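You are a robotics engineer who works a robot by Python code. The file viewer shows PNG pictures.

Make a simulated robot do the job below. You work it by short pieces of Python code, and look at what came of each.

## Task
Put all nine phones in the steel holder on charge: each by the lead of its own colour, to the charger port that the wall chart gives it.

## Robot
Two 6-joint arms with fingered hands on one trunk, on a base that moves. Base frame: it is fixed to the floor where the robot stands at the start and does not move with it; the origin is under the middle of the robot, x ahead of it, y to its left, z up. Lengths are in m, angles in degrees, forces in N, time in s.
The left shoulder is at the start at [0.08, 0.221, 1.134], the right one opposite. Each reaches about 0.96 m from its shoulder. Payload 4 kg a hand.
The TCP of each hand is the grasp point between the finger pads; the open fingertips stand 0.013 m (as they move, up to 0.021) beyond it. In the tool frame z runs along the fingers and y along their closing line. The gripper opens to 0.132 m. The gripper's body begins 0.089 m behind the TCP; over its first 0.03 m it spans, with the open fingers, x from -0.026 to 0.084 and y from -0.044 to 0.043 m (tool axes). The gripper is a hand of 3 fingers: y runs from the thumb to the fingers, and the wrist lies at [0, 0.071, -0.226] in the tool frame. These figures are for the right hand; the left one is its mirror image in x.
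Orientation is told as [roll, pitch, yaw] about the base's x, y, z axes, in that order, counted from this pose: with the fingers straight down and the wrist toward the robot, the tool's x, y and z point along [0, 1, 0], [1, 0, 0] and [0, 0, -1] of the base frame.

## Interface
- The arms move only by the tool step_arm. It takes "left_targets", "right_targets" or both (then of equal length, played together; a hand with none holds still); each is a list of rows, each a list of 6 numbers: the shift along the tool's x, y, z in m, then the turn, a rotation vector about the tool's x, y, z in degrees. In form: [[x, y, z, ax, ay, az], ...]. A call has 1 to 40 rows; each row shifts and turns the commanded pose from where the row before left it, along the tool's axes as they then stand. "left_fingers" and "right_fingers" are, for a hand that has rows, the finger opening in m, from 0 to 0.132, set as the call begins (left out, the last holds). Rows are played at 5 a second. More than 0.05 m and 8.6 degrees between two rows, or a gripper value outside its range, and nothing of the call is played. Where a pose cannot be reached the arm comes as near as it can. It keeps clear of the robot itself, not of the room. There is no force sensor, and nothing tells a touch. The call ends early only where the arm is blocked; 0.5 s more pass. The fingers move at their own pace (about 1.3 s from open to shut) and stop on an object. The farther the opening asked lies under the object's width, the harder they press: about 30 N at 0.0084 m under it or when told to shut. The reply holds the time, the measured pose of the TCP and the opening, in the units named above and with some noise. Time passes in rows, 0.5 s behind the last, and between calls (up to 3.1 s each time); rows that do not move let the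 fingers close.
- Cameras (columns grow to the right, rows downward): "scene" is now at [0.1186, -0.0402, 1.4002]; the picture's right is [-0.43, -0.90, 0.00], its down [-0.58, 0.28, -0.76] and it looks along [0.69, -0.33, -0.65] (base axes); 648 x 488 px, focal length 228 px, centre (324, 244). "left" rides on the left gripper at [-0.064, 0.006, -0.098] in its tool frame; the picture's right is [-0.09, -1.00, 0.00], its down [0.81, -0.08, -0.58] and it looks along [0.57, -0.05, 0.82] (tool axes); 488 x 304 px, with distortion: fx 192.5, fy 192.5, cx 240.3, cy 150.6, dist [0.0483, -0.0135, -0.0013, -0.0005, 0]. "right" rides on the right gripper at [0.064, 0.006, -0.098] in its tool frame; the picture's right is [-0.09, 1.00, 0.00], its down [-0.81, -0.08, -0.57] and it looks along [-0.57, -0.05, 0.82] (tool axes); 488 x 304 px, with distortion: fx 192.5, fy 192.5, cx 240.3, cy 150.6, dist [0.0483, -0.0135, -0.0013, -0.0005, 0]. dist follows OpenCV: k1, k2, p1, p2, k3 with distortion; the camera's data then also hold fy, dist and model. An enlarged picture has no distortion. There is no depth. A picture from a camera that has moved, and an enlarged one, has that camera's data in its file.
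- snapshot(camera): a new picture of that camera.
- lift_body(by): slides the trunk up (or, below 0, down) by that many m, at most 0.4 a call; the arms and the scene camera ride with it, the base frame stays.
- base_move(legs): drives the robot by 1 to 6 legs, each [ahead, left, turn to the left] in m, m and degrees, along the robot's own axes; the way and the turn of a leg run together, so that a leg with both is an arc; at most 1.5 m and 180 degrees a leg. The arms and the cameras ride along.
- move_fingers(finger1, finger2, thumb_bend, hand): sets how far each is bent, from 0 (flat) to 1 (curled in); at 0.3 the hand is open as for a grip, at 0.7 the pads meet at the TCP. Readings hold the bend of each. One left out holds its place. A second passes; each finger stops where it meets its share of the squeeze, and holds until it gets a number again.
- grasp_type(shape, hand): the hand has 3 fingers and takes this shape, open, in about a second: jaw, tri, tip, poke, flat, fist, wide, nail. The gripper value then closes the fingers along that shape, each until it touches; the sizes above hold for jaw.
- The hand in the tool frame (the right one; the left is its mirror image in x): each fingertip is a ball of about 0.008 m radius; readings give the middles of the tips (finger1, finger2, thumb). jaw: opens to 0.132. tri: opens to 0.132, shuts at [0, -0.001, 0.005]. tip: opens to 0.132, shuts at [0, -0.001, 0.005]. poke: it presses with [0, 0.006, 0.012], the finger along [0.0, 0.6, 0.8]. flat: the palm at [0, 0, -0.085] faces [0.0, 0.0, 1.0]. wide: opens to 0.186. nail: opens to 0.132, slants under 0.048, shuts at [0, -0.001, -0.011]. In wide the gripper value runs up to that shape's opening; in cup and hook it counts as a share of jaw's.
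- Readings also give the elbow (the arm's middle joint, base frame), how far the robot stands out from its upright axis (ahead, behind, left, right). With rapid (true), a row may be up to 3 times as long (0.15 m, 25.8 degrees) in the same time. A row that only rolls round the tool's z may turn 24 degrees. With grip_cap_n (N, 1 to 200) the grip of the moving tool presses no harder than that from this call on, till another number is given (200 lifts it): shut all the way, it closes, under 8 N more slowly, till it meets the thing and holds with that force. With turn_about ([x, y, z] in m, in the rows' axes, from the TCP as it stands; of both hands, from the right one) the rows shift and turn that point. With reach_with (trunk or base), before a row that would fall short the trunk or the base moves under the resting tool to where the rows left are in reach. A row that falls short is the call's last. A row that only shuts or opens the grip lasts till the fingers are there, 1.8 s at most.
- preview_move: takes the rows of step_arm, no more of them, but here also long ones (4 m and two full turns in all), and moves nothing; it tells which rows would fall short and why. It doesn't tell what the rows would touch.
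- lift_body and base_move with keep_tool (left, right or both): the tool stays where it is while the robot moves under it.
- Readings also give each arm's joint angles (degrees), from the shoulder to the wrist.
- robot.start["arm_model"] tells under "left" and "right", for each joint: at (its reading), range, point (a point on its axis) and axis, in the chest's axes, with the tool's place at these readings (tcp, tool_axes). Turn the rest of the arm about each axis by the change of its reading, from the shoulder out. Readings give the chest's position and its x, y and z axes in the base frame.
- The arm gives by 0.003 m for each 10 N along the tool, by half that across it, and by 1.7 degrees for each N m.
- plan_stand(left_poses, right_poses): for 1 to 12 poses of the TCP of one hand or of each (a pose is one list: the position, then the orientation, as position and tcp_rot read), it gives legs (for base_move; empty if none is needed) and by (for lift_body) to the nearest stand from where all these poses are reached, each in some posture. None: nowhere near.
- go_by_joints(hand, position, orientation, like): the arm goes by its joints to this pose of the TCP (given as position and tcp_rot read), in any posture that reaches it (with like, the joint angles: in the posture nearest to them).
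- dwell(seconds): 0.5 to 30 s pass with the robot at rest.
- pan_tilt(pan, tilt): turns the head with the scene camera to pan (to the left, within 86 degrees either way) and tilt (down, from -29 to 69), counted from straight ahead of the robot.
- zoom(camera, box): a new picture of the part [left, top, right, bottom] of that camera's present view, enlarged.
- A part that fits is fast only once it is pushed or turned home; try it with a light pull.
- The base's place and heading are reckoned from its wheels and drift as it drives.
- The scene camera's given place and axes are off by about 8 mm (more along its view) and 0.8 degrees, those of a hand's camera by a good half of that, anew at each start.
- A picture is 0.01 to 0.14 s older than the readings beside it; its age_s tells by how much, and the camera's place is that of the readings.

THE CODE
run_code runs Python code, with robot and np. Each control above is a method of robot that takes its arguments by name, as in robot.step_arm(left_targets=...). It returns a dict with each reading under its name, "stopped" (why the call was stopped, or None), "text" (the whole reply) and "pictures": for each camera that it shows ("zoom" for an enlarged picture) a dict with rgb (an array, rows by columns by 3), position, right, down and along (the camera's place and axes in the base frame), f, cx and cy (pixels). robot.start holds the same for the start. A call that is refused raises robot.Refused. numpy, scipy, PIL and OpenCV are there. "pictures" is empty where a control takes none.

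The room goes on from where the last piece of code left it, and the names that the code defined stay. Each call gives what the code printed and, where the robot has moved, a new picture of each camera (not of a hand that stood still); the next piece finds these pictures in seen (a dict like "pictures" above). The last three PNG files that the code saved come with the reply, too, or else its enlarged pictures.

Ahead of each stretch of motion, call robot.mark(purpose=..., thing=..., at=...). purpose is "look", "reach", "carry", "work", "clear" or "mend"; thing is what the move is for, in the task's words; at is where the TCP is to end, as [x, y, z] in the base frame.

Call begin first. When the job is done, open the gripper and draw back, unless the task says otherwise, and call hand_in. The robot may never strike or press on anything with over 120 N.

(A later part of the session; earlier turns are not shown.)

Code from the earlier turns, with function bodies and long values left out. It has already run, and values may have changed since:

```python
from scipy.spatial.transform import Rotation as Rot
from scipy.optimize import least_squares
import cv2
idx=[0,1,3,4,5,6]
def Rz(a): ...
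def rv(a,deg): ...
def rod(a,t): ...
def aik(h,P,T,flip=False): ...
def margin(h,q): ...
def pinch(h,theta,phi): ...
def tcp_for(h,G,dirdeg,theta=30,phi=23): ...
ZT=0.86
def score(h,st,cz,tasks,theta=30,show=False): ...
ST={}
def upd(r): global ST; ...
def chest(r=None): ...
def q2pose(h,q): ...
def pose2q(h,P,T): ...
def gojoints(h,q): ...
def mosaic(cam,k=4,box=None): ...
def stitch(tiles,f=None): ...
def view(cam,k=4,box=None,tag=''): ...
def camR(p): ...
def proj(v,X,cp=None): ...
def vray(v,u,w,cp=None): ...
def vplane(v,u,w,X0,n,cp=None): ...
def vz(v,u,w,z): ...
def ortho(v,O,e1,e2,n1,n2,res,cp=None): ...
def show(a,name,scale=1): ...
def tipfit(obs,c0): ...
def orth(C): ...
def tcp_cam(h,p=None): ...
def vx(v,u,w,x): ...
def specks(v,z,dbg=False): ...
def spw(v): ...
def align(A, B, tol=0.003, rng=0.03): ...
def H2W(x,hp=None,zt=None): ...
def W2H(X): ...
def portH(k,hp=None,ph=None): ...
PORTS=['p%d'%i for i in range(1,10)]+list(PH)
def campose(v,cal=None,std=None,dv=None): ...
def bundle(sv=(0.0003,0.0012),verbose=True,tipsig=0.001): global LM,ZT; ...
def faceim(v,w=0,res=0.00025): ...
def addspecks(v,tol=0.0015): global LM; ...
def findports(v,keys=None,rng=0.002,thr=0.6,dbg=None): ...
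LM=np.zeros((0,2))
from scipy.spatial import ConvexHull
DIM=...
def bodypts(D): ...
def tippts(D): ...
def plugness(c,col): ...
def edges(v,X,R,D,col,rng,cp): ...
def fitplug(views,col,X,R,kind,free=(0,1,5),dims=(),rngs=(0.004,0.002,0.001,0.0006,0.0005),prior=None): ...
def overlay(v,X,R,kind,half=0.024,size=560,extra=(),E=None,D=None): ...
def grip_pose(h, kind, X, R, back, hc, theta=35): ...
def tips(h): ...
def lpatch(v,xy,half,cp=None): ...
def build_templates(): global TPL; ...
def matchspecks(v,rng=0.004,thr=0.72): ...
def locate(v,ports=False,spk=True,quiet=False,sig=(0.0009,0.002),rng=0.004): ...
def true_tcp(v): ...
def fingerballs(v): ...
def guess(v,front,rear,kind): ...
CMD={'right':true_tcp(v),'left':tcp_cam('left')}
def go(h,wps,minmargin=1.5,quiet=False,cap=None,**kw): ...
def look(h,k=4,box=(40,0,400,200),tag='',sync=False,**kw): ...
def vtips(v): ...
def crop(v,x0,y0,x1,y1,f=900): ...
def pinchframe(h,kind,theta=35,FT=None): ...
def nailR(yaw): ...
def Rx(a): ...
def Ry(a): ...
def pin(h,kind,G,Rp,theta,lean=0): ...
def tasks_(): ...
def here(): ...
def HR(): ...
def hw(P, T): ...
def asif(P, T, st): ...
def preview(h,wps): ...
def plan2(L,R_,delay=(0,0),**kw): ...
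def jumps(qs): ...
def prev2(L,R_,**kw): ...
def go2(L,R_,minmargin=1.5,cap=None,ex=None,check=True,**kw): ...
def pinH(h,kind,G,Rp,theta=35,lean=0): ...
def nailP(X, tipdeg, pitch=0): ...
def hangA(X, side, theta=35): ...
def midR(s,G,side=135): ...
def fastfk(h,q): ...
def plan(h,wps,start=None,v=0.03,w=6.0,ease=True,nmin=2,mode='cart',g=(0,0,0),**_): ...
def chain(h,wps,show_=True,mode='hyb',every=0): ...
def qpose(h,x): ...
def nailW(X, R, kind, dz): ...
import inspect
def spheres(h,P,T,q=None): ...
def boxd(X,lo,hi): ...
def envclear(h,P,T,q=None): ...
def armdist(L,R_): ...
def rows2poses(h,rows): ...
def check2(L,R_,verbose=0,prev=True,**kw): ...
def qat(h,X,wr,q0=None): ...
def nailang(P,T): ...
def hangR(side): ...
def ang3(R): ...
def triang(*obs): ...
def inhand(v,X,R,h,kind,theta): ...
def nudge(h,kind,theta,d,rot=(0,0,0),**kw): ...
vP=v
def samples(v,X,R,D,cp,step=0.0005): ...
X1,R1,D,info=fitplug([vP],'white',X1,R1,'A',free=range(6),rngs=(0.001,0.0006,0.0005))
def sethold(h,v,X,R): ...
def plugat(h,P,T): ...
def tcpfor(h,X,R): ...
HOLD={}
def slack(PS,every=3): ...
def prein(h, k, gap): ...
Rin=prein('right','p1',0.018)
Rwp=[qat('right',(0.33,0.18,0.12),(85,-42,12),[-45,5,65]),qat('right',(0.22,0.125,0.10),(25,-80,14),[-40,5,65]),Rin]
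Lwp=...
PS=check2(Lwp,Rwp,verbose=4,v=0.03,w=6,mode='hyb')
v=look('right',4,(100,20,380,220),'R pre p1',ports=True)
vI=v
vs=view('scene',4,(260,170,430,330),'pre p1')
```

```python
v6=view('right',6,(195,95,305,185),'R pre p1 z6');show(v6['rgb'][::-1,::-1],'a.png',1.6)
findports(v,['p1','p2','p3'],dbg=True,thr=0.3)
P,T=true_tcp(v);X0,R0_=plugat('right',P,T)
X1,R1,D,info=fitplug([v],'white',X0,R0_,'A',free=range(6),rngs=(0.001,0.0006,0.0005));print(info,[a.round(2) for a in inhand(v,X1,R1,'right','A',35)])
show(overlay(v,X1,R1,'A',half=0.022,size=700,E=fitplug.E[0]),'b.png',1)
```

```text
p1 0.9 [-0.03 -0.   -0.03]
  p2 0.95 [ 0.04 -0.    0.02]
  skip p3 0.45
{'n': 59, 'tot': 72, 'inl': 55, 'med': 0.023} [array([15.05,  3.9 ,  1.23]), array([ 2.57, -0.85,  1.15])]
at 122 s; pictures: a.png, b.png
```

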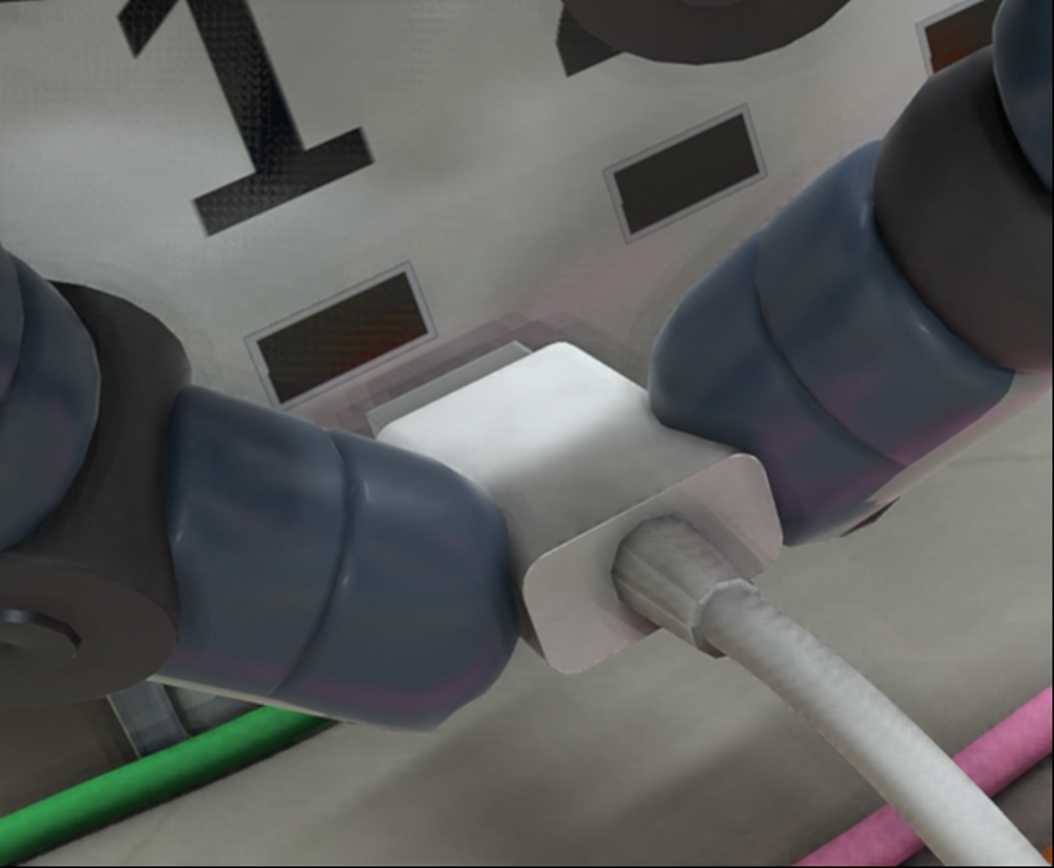

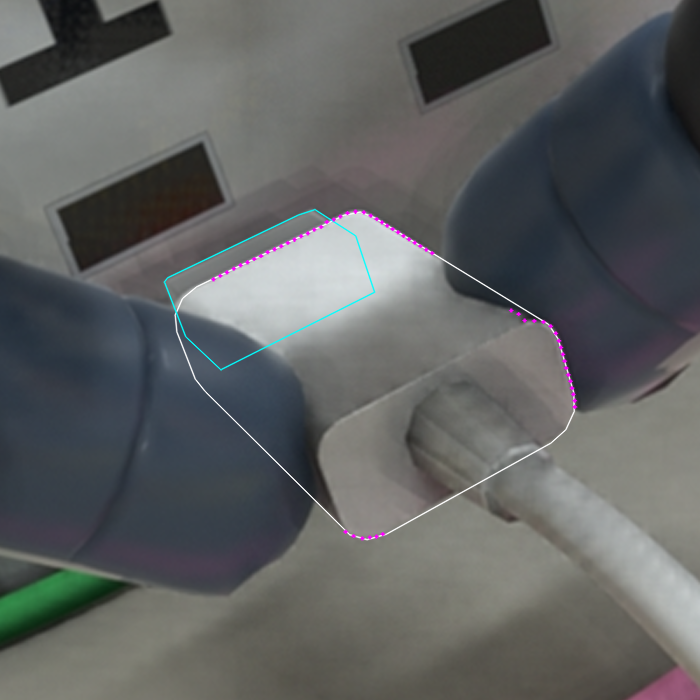

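```python
def kindof(k): return 'A' if k[1].isdigit() else 'C'
def measure(h,k,col,v=None,box=(168,70,328,190),kz=4,free=range(6),keep=True,rngs=(0.001,0.0006,0.0005),ports=True):
    kind=kindof(k);v=v or view(h,kz,list(box),f'{h} {col} {k}');P,T=locate(v,ports=ports);v.pop('fb',None)
    X0,R0_=plugat(h,P,T);X,R,D,info=fitplug([v],col,X0,R0_,kind,free=free,rngs=rngs)
    dX=R0_.T@(X-X0)*1000;dR=np.degrees(Rot.from_matrix(R0_.T@R).as_rotvec())
    if keep: sethold(h,v,X,R)
    Rp=HR()@Rz(-90);e=Rp.T@(X+R[:,0]*DIM[kind]['tl']-H2W(portH(k)))*1000
    print('   tip in/left/up mm',e.round(2),'roll/pitch-down/yaw',np.degrees(Rot.from_matrix(Rp.T@R).as_rotvec()).round(1),'| slip',dX.round(2),dR.round(1),info)
    v['plug']=(X,R);v['E']=fitplug.E[0];measure.v=v;return v
def aim(h,k,depth,v,off=(0,0),**kw):
    """from measured view v: command the tip to 'depth' m inside the port (negative = short of it)"""
    kind=kindof(k);CMD[h]=true_tcp(v);Rp=HR()@Rz(-90)
    go(h,[tcpfor(h,H2W(portH(k))+Rp@[depth-DIM[kind]['tl'],off[0]/1000,off[1]/1000],Rp)],**dict(dict(v=0.006,ease=False),**kw))
def portbox(k,w=0):
    a,b=(0.0066,0.00285) if kindof(k)=='A' else (0.0048,0.0019)
    return [H2W(portH(k)+[x*a,w,y*b]) for x,y in((1,1),(1,-1),(-1,-1),(-1,1))]
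def shot(v,k,name='a.png',half=0.02,size=640):
    show(overlay(v,*v['plug'],kindof(k),half=half,size=size,E=v['E'],extra=[portbox(k)]),name,1)
src=inspect.getsource(findports).replace('thr+0.3','thr+0.24');exec(src)
v=measure('right','p1','white',v=vI)
aim('right','p1',-0.0025,v)
v=measure('right','p1','white',kz=6);shot(v,'p1',size=800)
```

```text
locate R pre p1 4 ['p1', 'p2'] med 0.03 dv [-1.85  0.37 -0.12] [ 0.02  0.04 -0.04] sd [0.17 0.23 0.19]
   tip in/left/up mm [-20.15  -0.7    0.15] roll/pitch-down/yaw [ 0.3 -1.2 -0.8] | slip [-0.2  -0.33  0.03] [ 0.1 -1.1 -0.7] {'n': 59, 'tot': 72, 'inl': 55, 'med': 0.023}
right 3 rows; margin 9 reading-cmd mm [ 1.   1.4 -1.5] deg [ 0.2  -0.04  0.12] chest 1.5614 t 123.4
locate right white p1 0 [] med None dv [0. 0. 0.] [0. 0. 0.] sd [0.9 0.9 0.9]
   tip in/left/up mm [-3.33  1.08 -0.23] roll/pitch-down/yaw [0.2 0.3 0.2] | slip [-0.12  0.04  0.1 ] [ 0.1 -0.  -0.1] {'n': 72, 'tot': 72, 'inl': 67, 'med': 0.023}
at 123 s; pictures: scene, right, a.png
```

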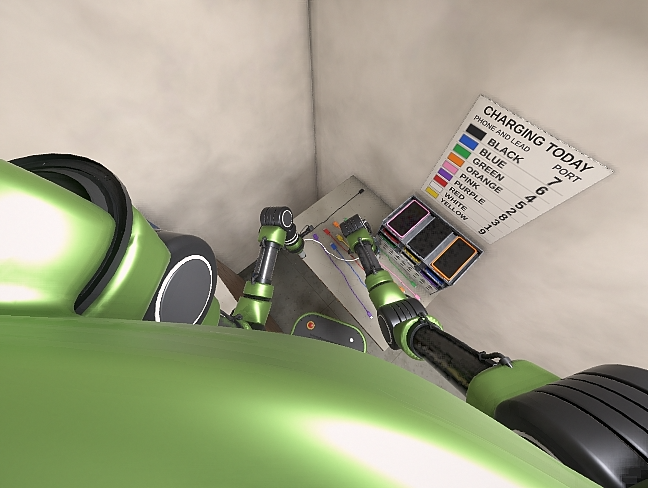

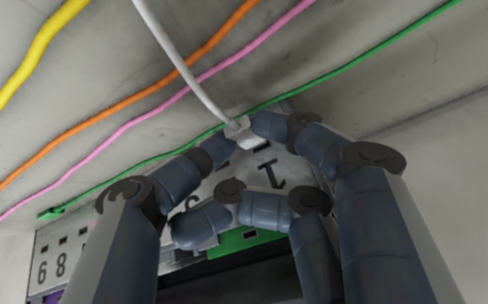

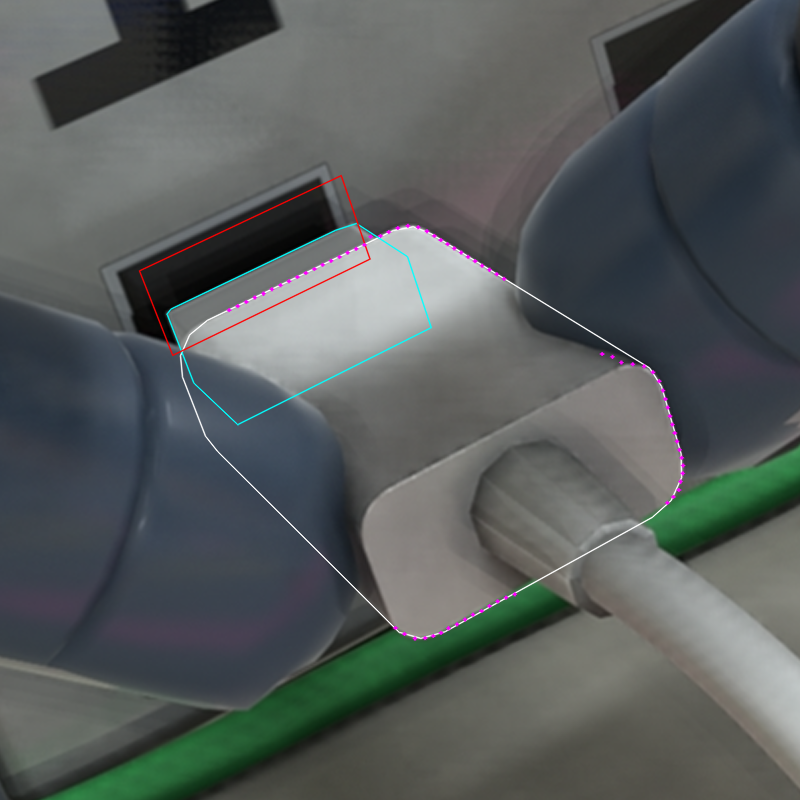

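```python
FRES=0.0001
def fpatch(v,Xh,half,cp=None):
    n=int(round(2*half/FRES));Rh=HR();O=H2W(np.array(Xh)+[n*FRES/2,0,n*FRES/2])
    return ortho(v,O,-Rh[:,0],[0,0,-1],n,n,FRES)
def facepts(v,k,half=0.0017):
    """corner templates on the face near port k, from the well-located view v"""
    out=[];c=portH(k)
    if kindof(k)=='A':
        cand=[portH('p%d'%i)+[x*0.0066,0,y*0.00285] for i in range(1,10) for x in(1,-1) for y in(1,-1)]
        for i in range(1,10):
            m=portH('p%d'%i)+[0,0,0.017];im=fpatch(v,m,0.011);g=im.mean(2).astype(np.float32)
            if (im.sum(2)==0).mean()>0.02: continue
            pp=cv2.goodFeaturesToTrack(cv2.GaussianBlur(g,(0,0),2),8,0.15,25,blockSize=13)
            for x,y in ([] if pp is None else pp[:,0]): cand.append(m+[0.011-(x+0.5)*FRES,0,0.011-(y+0.5)*FRES])
    else: cand=[portH(j)+[x*0.0046,0,y*0.0012] for j in PORTS if kindof(j)=='C' for x in(1,-1) for y in(1,-1)]
    for X in cand:
        im=fpatch(v,X,half).astype(np.float32);g=im.mean(2)
        if (im.sum(2)==0).any() or g.std()<8: continue
        if kindof(k)=='A' and ((im[...,2]-im[...,0])>10).mean()>0.03: continue
        out.append((X,cv2.GaussianBlur(g,(0,0),1.2)))
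    return out
def matchface(v,pts,rng,thr=0.9):
    XS=[];UV=[]
    for X,t in pts:
        im=fpatch(v,X,t.shape[0]*FRES/2+rng)
        if (im.sum(2)==0).mean()>0.2: continue
        cc=cv2.matchTemplate(cv2.GaussianBlur(im.astype(np.float32).mean(2),(0,0),1.2),t,cv2.TM_CCOEFF_NORMED);j,i=np.unravel_index(cc.argmax(),cc.shape)
        if cc.max()<thr or min(i,j)<1 or i>cc.shape[1]-2 or j>cc.shape[0]-2: continue
        di=0.5*(cc[j,i-1]-cc[j,i+1])/(cc[j,i-1]-2*cc[j,i]+cc[j,i+1]);dj=0.5*(cc[j-1,i]-cc[j+1,i])/(cc[j-1,i]-2*cc[j,i]+cc[j+1,i])
        XS.append(H2W(X));UV.append(proj(v,H2W(X+[-(i+di-(cc.shape[1]-1)/2)*FRES,0,-(j+dj-(cc.shape[0]-1)/2)*FRES])))
    return np.array(XS).reshape(-1,3),np.array(UV).reshape(-1,2)
def locate(v,ports=False,spk=True,quiet=False,sig=(0.0009,0.002),rng=0.004,face=None):
    v['dv']=np.zeros(6);v['po']={};v['sp']=np.zeros((0,2));v['spid']=np.zeros(0,int);fx,fu=np.zeros((0,3)),np.zeros((0,2))
    for it,rg in enumerate((rng,0.0012)):
        if spk: matchspecks(v,rg)
        if ports: findports(v,None if ports is True else ports,rng=min(rg,0.003))
        if face: fx,fu=matchface(v,face,min(rg,0.003) if it==0 else 0.0008)
        ks=list(v['po']);X=np.vstack([np.c_[LM[v['spid']],np.full(len(v['spid']),ZT)],H2W(np.array([portH(k) for k in ks]).reshape(-1,3)),fx])
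        uv=np.vstack([v['sp'],np.array([v['po'][k] for k in ks]).reshape(-1,2),fu])
        def f(x):
            o,R=campose(v,dv=x/1000);Y=(X-o)@R;e=(Y[:,:2]/Y[:,2:]-(uv-[v['cx'],v['cy']])/v['f'])*Y[:,2:];f.e=np.linalg.norm(e,axis=1)
            return np.r_[(e/np.hypot(0.00006,Y[:,2:]*0.4/v['f'])).ravel(),x/1000/np.repeat(sig,3)]
        s=least_squares(f,v['dv']*1000,loss='soft_l1');s=least_squares(f,s.x,loss='cauchy',f_scale=2.5);v['dv']=s.x/1000;f(s.x)
    sd=np.sqrt(np.diag(np.linalg.inv(s.jac.T@s.jac+1e-6*np.eye(6))));v['sd']=sd[:3];v.pop('fb',None)
    if not quiet: print('locate',v['tag'],len(v['spid']),ks,len(fx),'med',(np.median(f.e)*1000).round(2) if len(X) else None,'dv',s.x[:3].round(2),np.degrees(s.x[3:]/1000).round(2),'sd',sd[:3].round(2))
    return true_tcp(v)
FACE=None
src=inspect.getsource(measure).replace('ports=ports)','ports=ports,face=FACE)').replace('box=(168,70,328,190),kz=4','box=(20,0,400,290),kz=4');exec(src)
FACE=facepts(vI,'p1');print(len(FACE))
v=measure('right','p1','white');shot(v,'p1',size=800)
```

```text
19
locate right white p1 5 ['p7', 'p8', 'p9', 'green'] 10 med 0.05 dv [-1.16  0.08  0.84] [-0.01 -0.04 -0.08] sd [0.06 0.1  0.06]
   tip in/left/up mm [-3.05 -0.29 -0.8 ] roll/pitch-down/yaw [0.  0.1 0.3] | slip [ 0.08 -0.01 -0.01] [-0.1 -0.3  0.1] {'n': 71, 'tot': 71, 'inl': 68, 'med': 0.021}
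at 123 s; pictures: a.png
```

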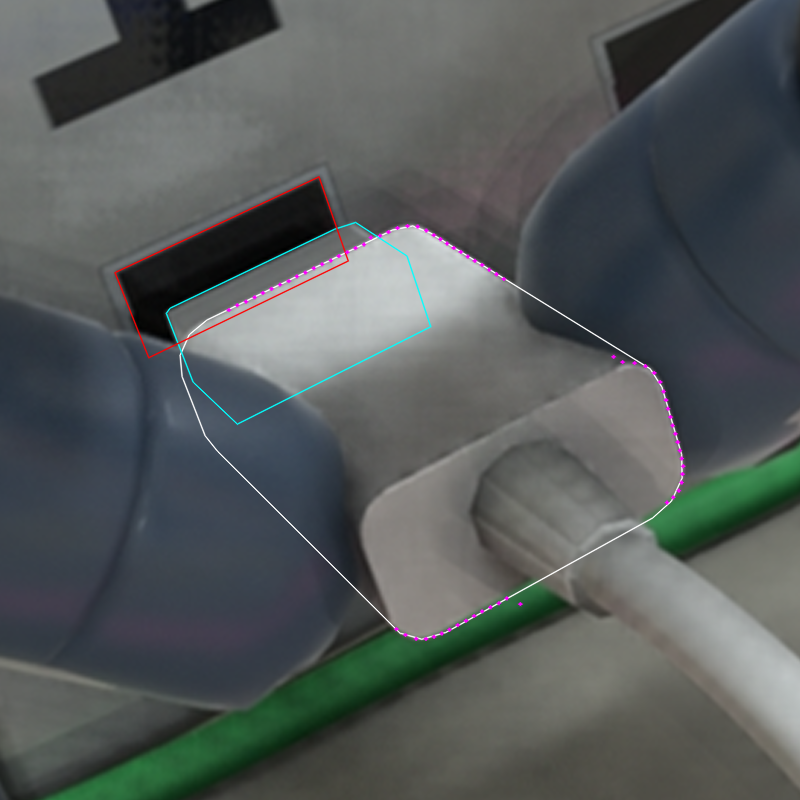

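```python
def push(h,k,depths,v=None,off=(0,0),**kw):
    kind=kindof(k);Rp=HR()@Rz(-90)
    if v is not None: CMD[h]=true_tcp(v)
    rows=[];p,R=CMD[h]
    for d in depths:
        a,b=tcpfor(h,H2W(portH(k))+Rp@[d/1000-DIM[kind]['tl'],off[0]/1000,off[1]/1000],Rp)
        rows.append(np.r_[R.T@(a-p),np.degrees(Rot.from_matrix(R.T@b).as_rotvec())].tolist());p,R=a,b
    upd(robot.step_arm(**{h+'_targets':rows},**kw));CMD[h]=(p,R)
    print('push',depths,'stopped',ST['stopped'],'opening',ST[h+'_gripper_width'],'t',ST['t'])
robot.mark(purpose='work',thing='white lead, charger-end plug into port 1',at=prein('right','p1',-0.009)[0].round(3).tolist())
push('right','p1',[-1.5,0.5,2.5,4.5],v)
v=measure('right','p1','white');shot(v,'p1',size=800)
```

```text
push [-1.5, 0.5, 2.5, 4.5] stopped None opening 0.0122 t 124.6
locate right white p1 5 ['p7', 'p8', 'p9', 'green'] 6 med 0.04 dv [-2.1   0.59  0.56] [-0.05 -0.07 -0.09] sd [0.06 0.1  0.06]
   tip in/left/up mm [1.28 0.43 0.98] roll/pitch-down/yaw [ 1.  -2.1  0.4] | slip [-1.2  -0.07  0.96] [ 1.1 -2.3  0.6] {'n': 74, 'tot': 74, 'inl': 68, 'med': 0.024}
at 125 s; pictures: scene, right, a.png
```

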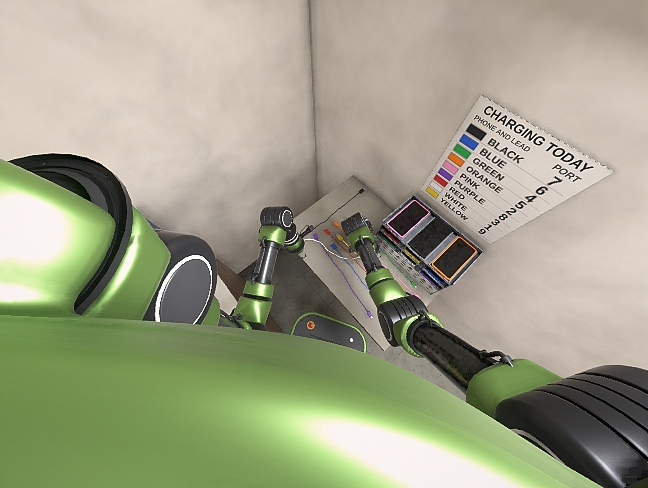

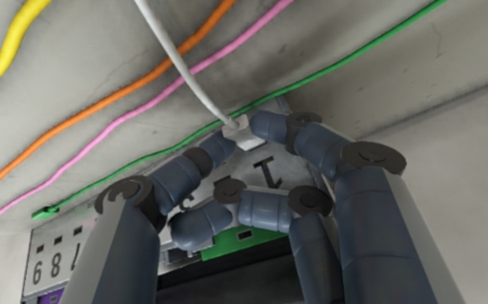

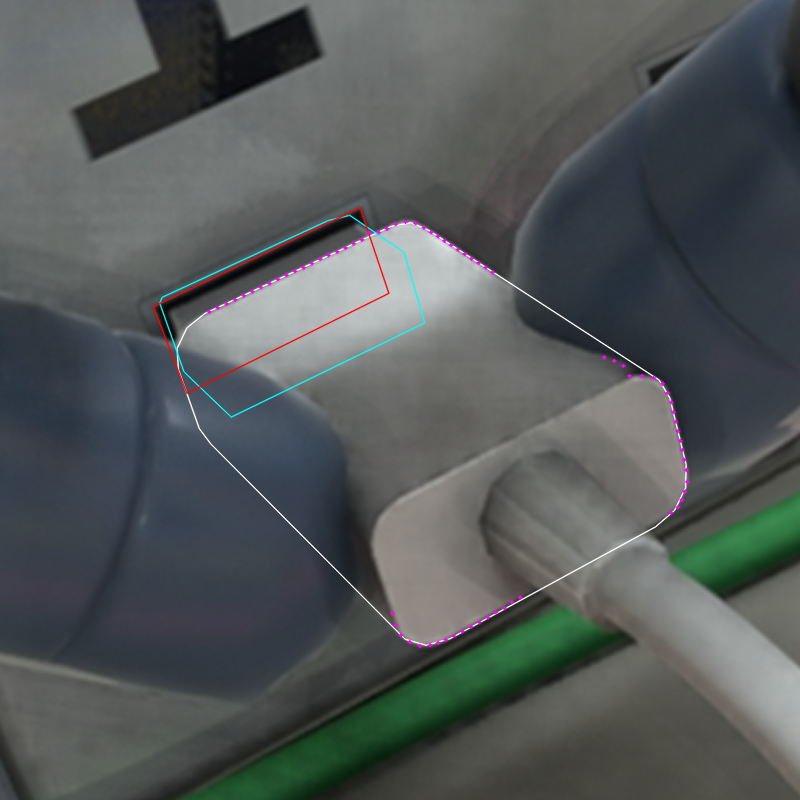

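```python
vA=v
def tipshot(v,k,name='a.png',half=0.011,size=900,lines=True):
    X,R=v['plug'];D=DIM[kindof(k)];cp=campose(v);c3=H2W(portH(k));c=proj(v,c3,cp);px=v['f']/((c3-cp[0])@cp[1][:,2]);s=size/(2*half*px)
    M=np.array([[-s,0,size/2-0.5+s*(c[0]-0.5)],[0,-s,size/2-0.5+s*(c[1]-0.5)]]);im=cv2.warpAffine(v['rgb'],M,(size,size),flags=cv2.INTER_CUBIC)
    im=(255*(im/255.)**0.7).astype(np.uint8)
    tf=lambda Xs:np.round(((proj(v,np.array(Xs),cp)-c)*-s+size/2-0.5)*8).astype(np.int32)
    if lines:
        cv2.polylines(im,[tf(portbox(k))],True,(255,0,0),1,cv2.LINE_AA,3)
        tp=X+tippts(D)@R.T
        for i in (0,4,8): cv2.polylines(im,[tf(tp[[i,i+2]])],False,(0,255,255),1,cv2.LINE_AA,3)
        for i in (0,2): cv2.polylines(im,[tf(tp[[i,i+4,i+8]])],False,(0,255,255),1,cv2.LINE_AA,3)
    return im
v6=view('right',6,(215,110,295,160),'z6');v6['dv']=vA['dv'];v6['plug']=vA['plug']
print(np.array(v6['position'])-vA['position'])
show(np.hstack([tipshot(v6,'p1',size=700,lines=False),tipshot(v6,'p1',size=700)]),'a.png',1)
vs=view('scene',8,(345,215,400,265),'p1');show(vs['rgb'],'b.png',1.5)
print(ST['right_fingertips'],(true_tcp(vA)[0]-CMD['right'][0])@HR()*1000)
```

```text
[0. 0. 0.]
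[[0.0118, 0.0147, 0.0025], [-0.012, -0.0215, -0.0442], [-0.0001, -0.0103, 0.0032]] [ 0.483   2.013  -0.2686]
at 125 s; pictures: a.png, b.png
```

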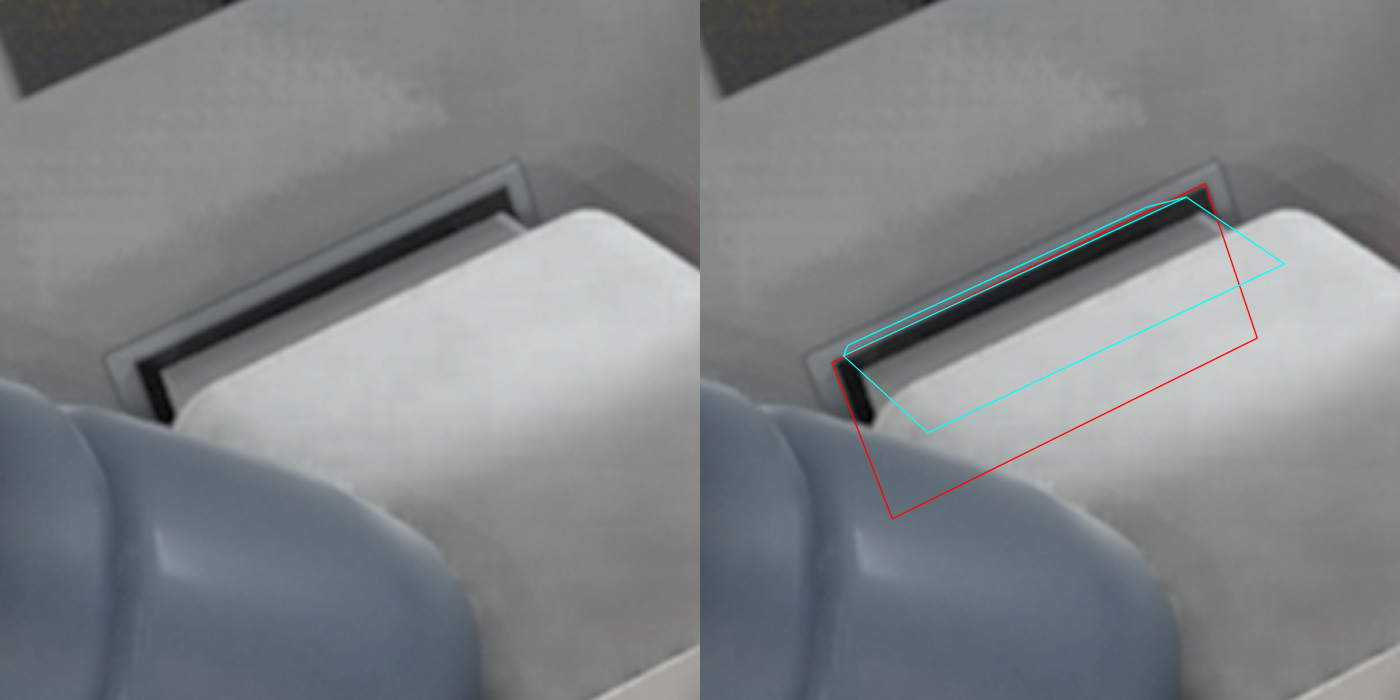

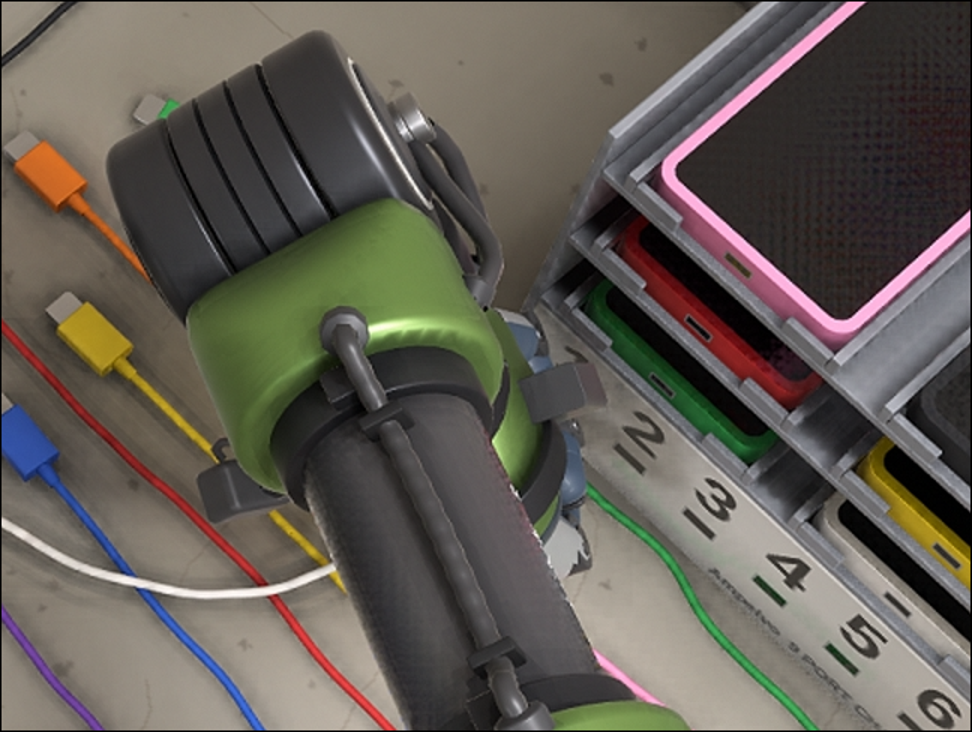

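```python
def slide(h,steps,**kw):
    """rows of shifts (mm; in, left, up as seen facing the holder), orientation kept"""
    Rp=HR()@Rz(-90);P,T=CMD[h];rows=[]
    for d in steps:
        d=Rp@(np.array(d if np.ndim(d) else (d,0,0),float)/1000);rows.append(np.r_[T.T@d,0,0,0].tolist());P=P+d
    upd(robot.step_arm(**{h+'_targets':rows},**kw));CMD[h]=(P,T)
    print('slide',steps,'stopped',ST['stopped'],'opening',ST[h+'_gripper_width'],'t',ST['t'])
def lag(v): return ((CMD[v['cam']][0]-true_tcp(v)[0])@HR()@Rz(-90)*1000).round(2)
slide('right',[2,2])
v=measure('right','p1','white');print('lag',lag(v),ST['right_fingertips'])
show(np.hstack([overlay(v,*v['plug'],'A',half=0.02,size=700,E=v['E']),tipshot(v,'p1',size=700,lines=False)]),'a.png',1)
```

```text
slide [2, 2] stopped None opening 0.0126 t 125.3
locate right white p1 5 ['p7', 'p8', 'p9', 'green'] 6 med 0.04 dv [-1.37 -0.07  0.8 ] [-0.01  0.04  0.04] sd [0.06 0.1  0.06]
   tip in/left/up mm [2.98 0.37 0.82] roll/pitch-down/yaw [2.2 0.3 1.5] | slip [-0.89 -0.46 -0.68] [1.2 2.3 0.9] {'n': 74, 'tot': 75, 'inl': 67, 'med': 0.024}
lag [ 3.43 -0.69 -0.71] [[0.0121, 0.0143, 0.0023], [-0.012, -0.0215, -0.0442], [0.0003, -0.0111, 0.0039]]
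at 125 s; pictures: scene, a.png
```

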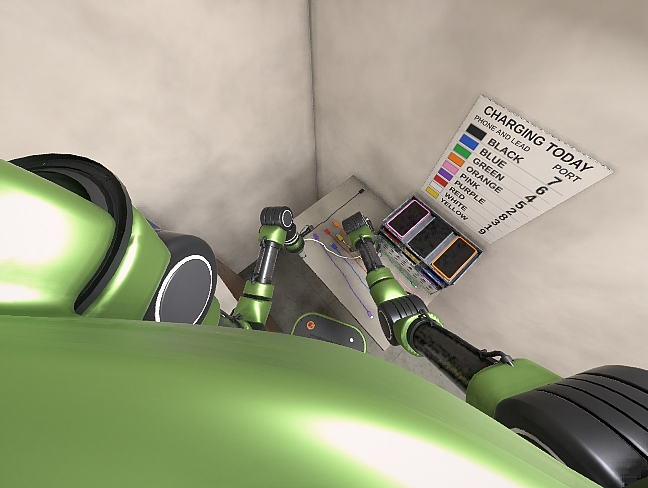

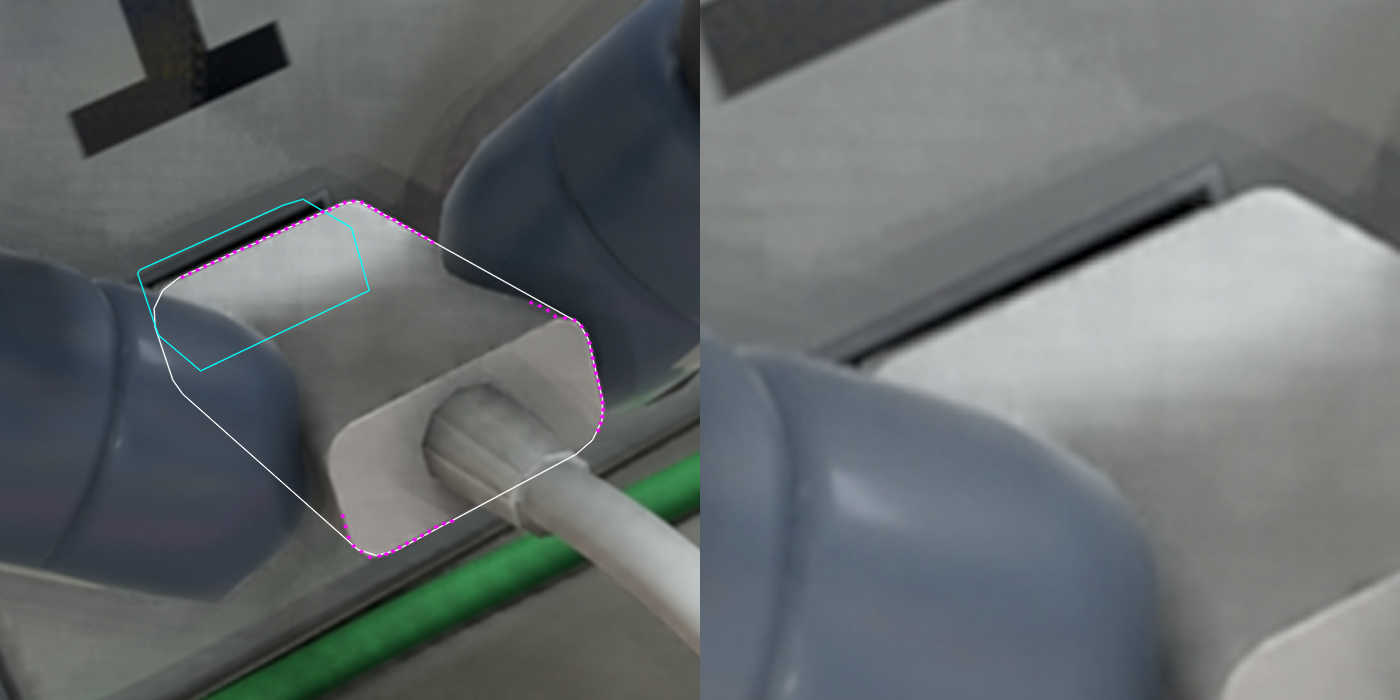

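```python
slide('right',[0,2,2],grip_cap_n=28)
v=measure('right','p1','white');print('lag',lag(v),ST['right_fingertips'])
show(np.hstack([overlay(v,*v['plug'],'A',half=0.02,size=700,E=v['E'],extra=[portbox('p1')]),tipshot(v,'p1',size=700,lines=False)]),'a.png',1)
```

```text
slide [0, 2, 2] stopped None opening 0.0114 t 126.3
locate right white p1 5 ['p6', 'p7', 'p8', 'p9', 'green'] 6 med 0.05 dv [-1.78  1.74  1.04] [ 0.02  0.11 -0.02] sd [0.06 0.09 0.05]
   tip in/left/up mm [4.11 0.41 0.8 ] roll/pitch-down/yaw [2.3 0.1 2.3] | slip [-2.65 -0.28  0.33] [ 0.1 -0.2  0.8] {'n': 72, 'tot': 72, 'inl': 69, 'med': 0.038}
lag [ 3.64 -0.96 -0.33] [[0.0127, 0.0127, 0.0018], [-0.012, -0.0215, -0.0442], [0.0003, -0.0111, 0.0039]]
at 126 s; pictures: scene, right, a.png
```

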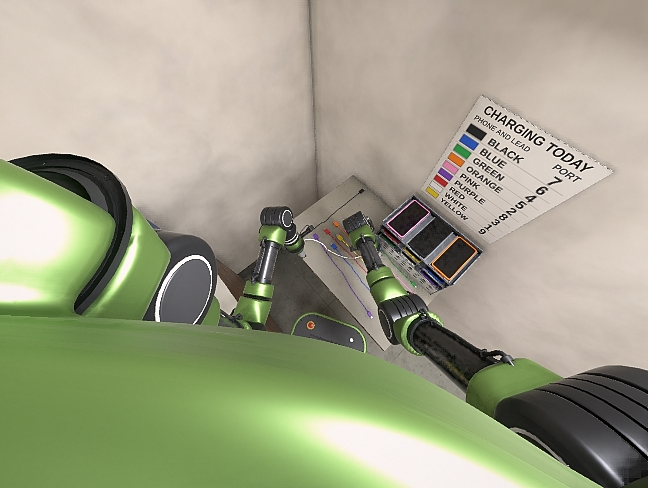

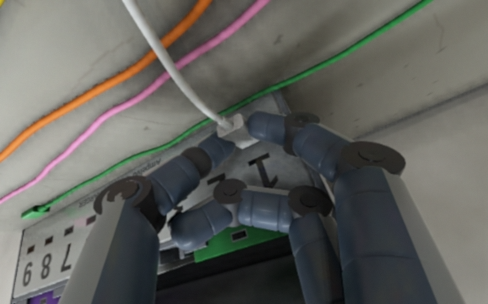

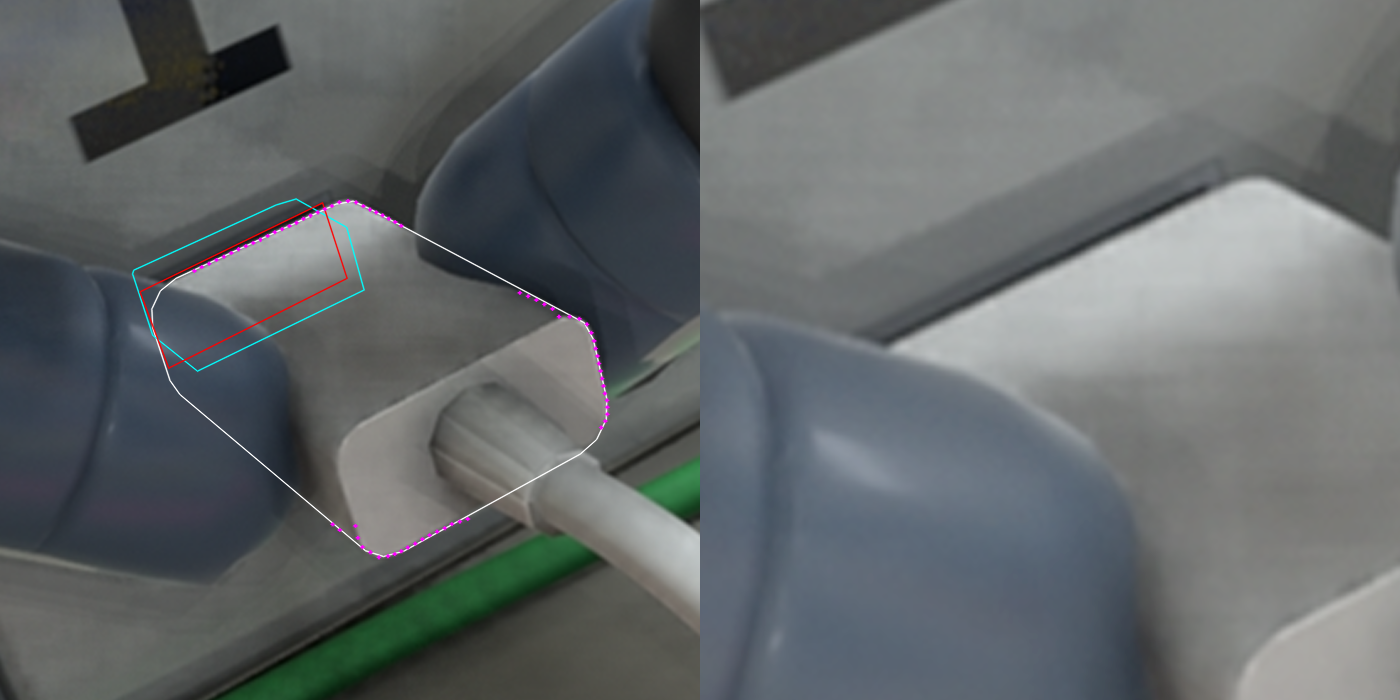

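```python
def rep(h,k,col,name='a.png'):
    v=measure(h,k,col);X,R=v['plug'];print('   lag',lag(v),'balls in plug axes',((vtips(v)-X)@R*1000).round(1)[[0,2]].tolist(),'bend',ST[h+'_bend'])
    show(np.hstack([overlay(v,X,R,kindof(k),half=0.02,size=600,E=v['E'],extra=[portbox(k)]),tipshot(v,k,size=600,lines=False)]),name,1);return v
slide('right',[(0,1.4,0),(0.5,0,0)])
v=rep('right','p1','white')
```

```text
slide [(0, 1.4, 0), (0.5, 0, 0)] stopped None opening 0.0114 t 126.8
locate right white p1 5 ['p6', 'p7', 'p8', 'p9', 'green'] 6 med 0.04 dv [-1.78  0.8   0.73] [-0.04  0.06  0.05] sd [0.06 0.09 0.05]
   tip in/left/up mm [4.89 0.45 0.79] roll/pitch-down/yaw [2.3 1.  1.6] | slip [-0.21 -0.16 -0.1 ] [ 0.1  0.9 -0.7] {'n': 71, 'tot': 72, 'inl': 62, 'med': 0.029}
   lag [ 3.18  0.11 -0.57] balls in plug axes [[-11.4, 12.1, -0.5], [-10.7, -14.8, -0.3]] bend [0.68, 1.0, 0.69]
at 129 s; pictures: scene, a.png
```

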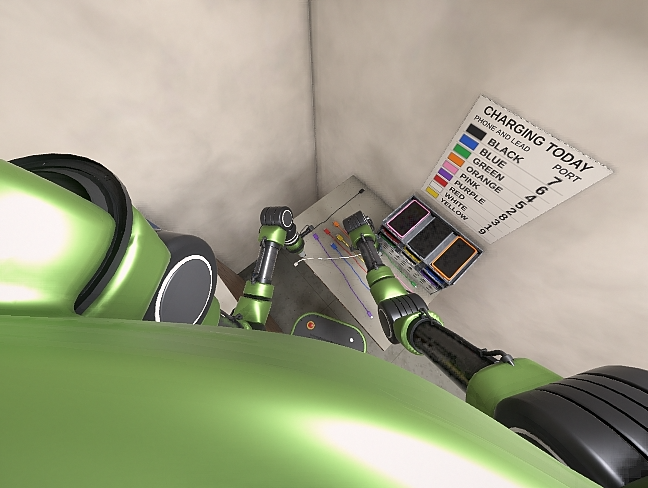

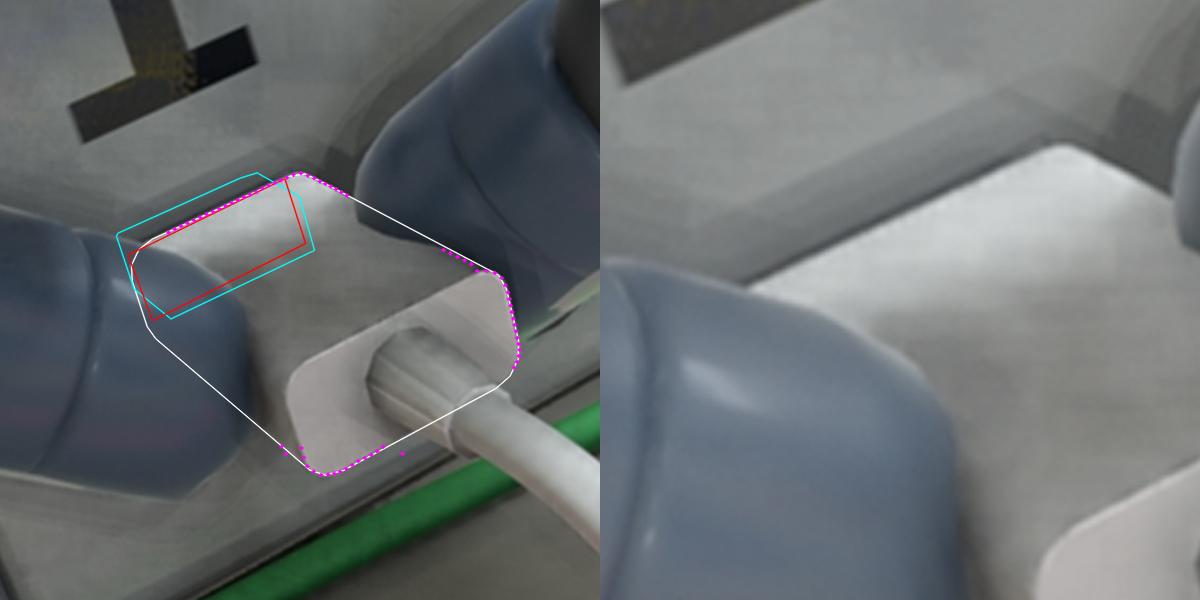

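```python
slide('right',[(1,0.3,0.2),(1,0,0)])
v=rep('right','p1','white')
vs=view('scene',6,(270,215,380,300),'white C dropped');show(vs['rgb'],'b.png',1.3)
vl=view('left',2,(0,0,488,304),'L after drop');show(vl['rgb'][::-1,::-1],'c.png',1)
```

```text
slide [(1, 0.3, 0.2), (1, 0, 0)] stopped None opening 0.0114 t 129.5
locate right white p1 5 ['p6', 'p7', 'p8', 'p9', 'green'] 6 med 0.04 dv [-1.26  0.53  0.73] [-0.13  0.05 -0.05] sd [0.06 0.09 0.05]
   tip in/left/up mm [7.15 0.36 0.71] roll/pitch-down/yaw [2.5 0.1 1.4] | slip [ 0.12 -0.09  0.15] [ 0.1 -0.9 -0.1] {'n': 72, 'tot': 74, 'inl': 67, 'med': 0.039}
   lag [3.04 0.38 0.  ] balls in plug axes [[-11.5, 12.2, -0.5], [-10.8, -14.7, -0.2]] bend [0.69, 1.0, 0.69]
at 130 s; pictures: scene, a.png, b.png, c.png
```

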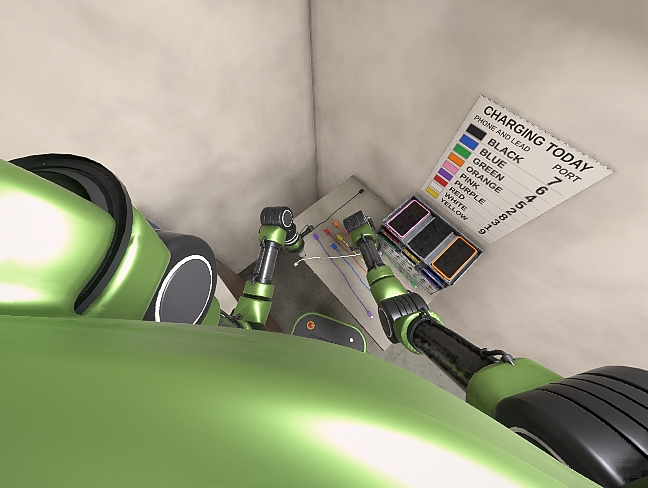

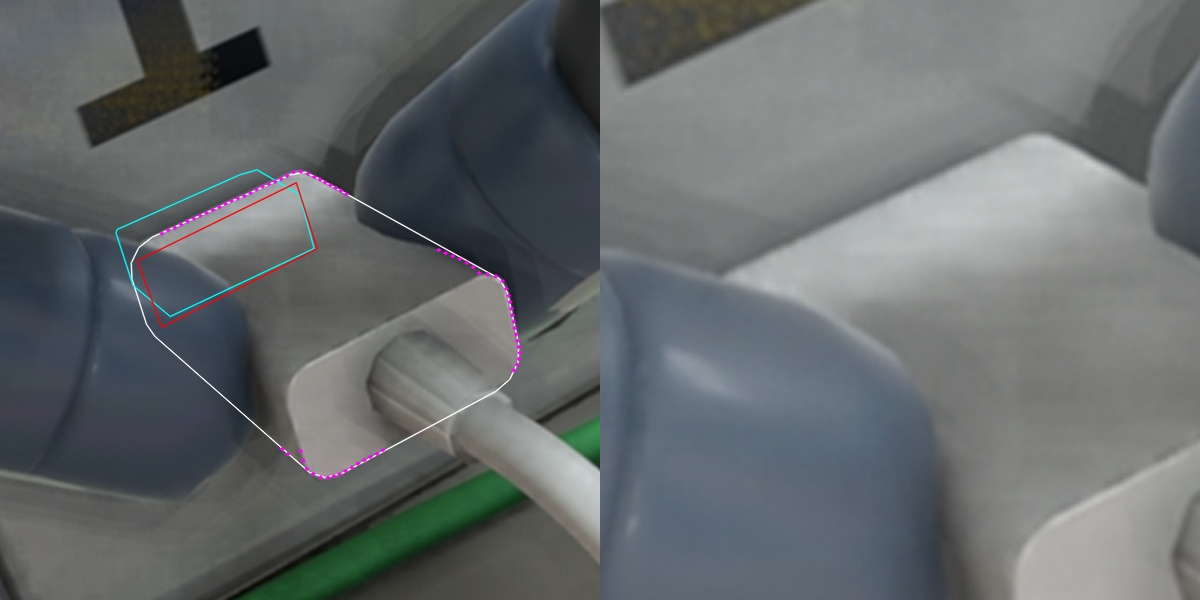

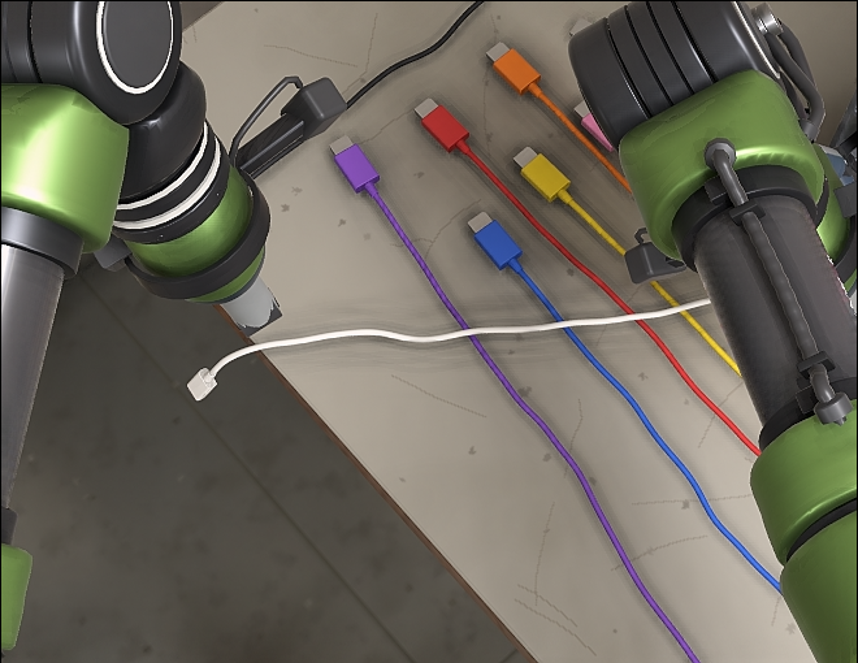

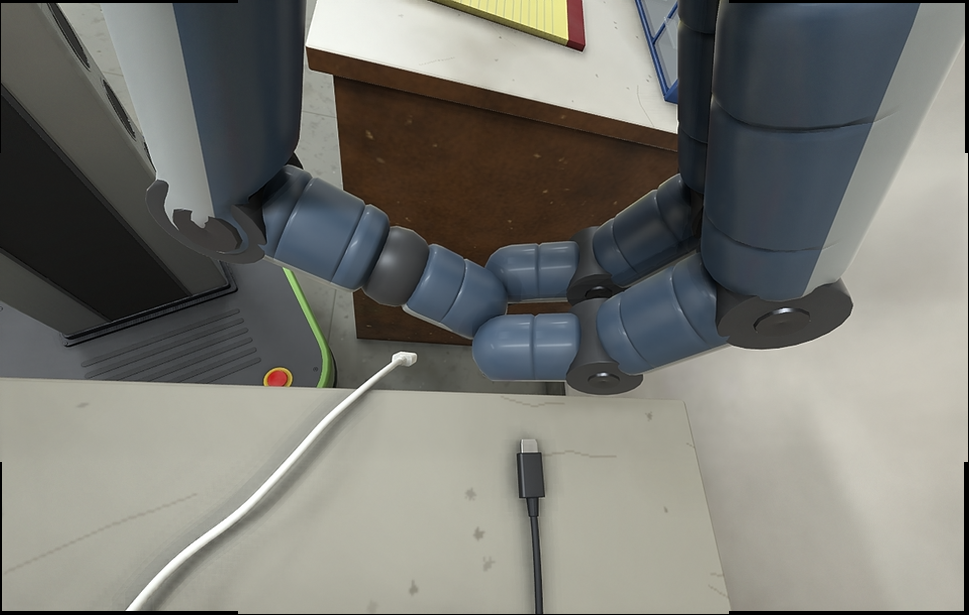

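```python
slide('right',[0.8,0.8])
v=rep('right','p1','white')
```

```text
slide [0.8, 0.8] stopped None opening 0.0114 t 130.2
locate right white p1 5 ['p6', 'p7', 'p8', 'p9', 'green'] 6 med 0.05 dv [-1.39  0.47  0.74] [-0.12  0.05 -0.05] sd [0.06 0.09 0.05]
   tip in/left/up mm [7.04 0.42 0.75] roll/pitch-down/yaw [2.4 0.2 1.3] | slip [-0.32  0.02  0.09] [-0.1  0.2 -0.1] {'n': 72, 'tot': 74, 'inl': 65, 'med': 0.034}
   lag [4.43 0.32 0.02] balls in plug axes [[-11.2, 12.1, -0.6], [-10.4, -14.8, -0.4]] bend [0.69, 1.0, 0.69]
at 130 s; pictures: scene, a.png
```

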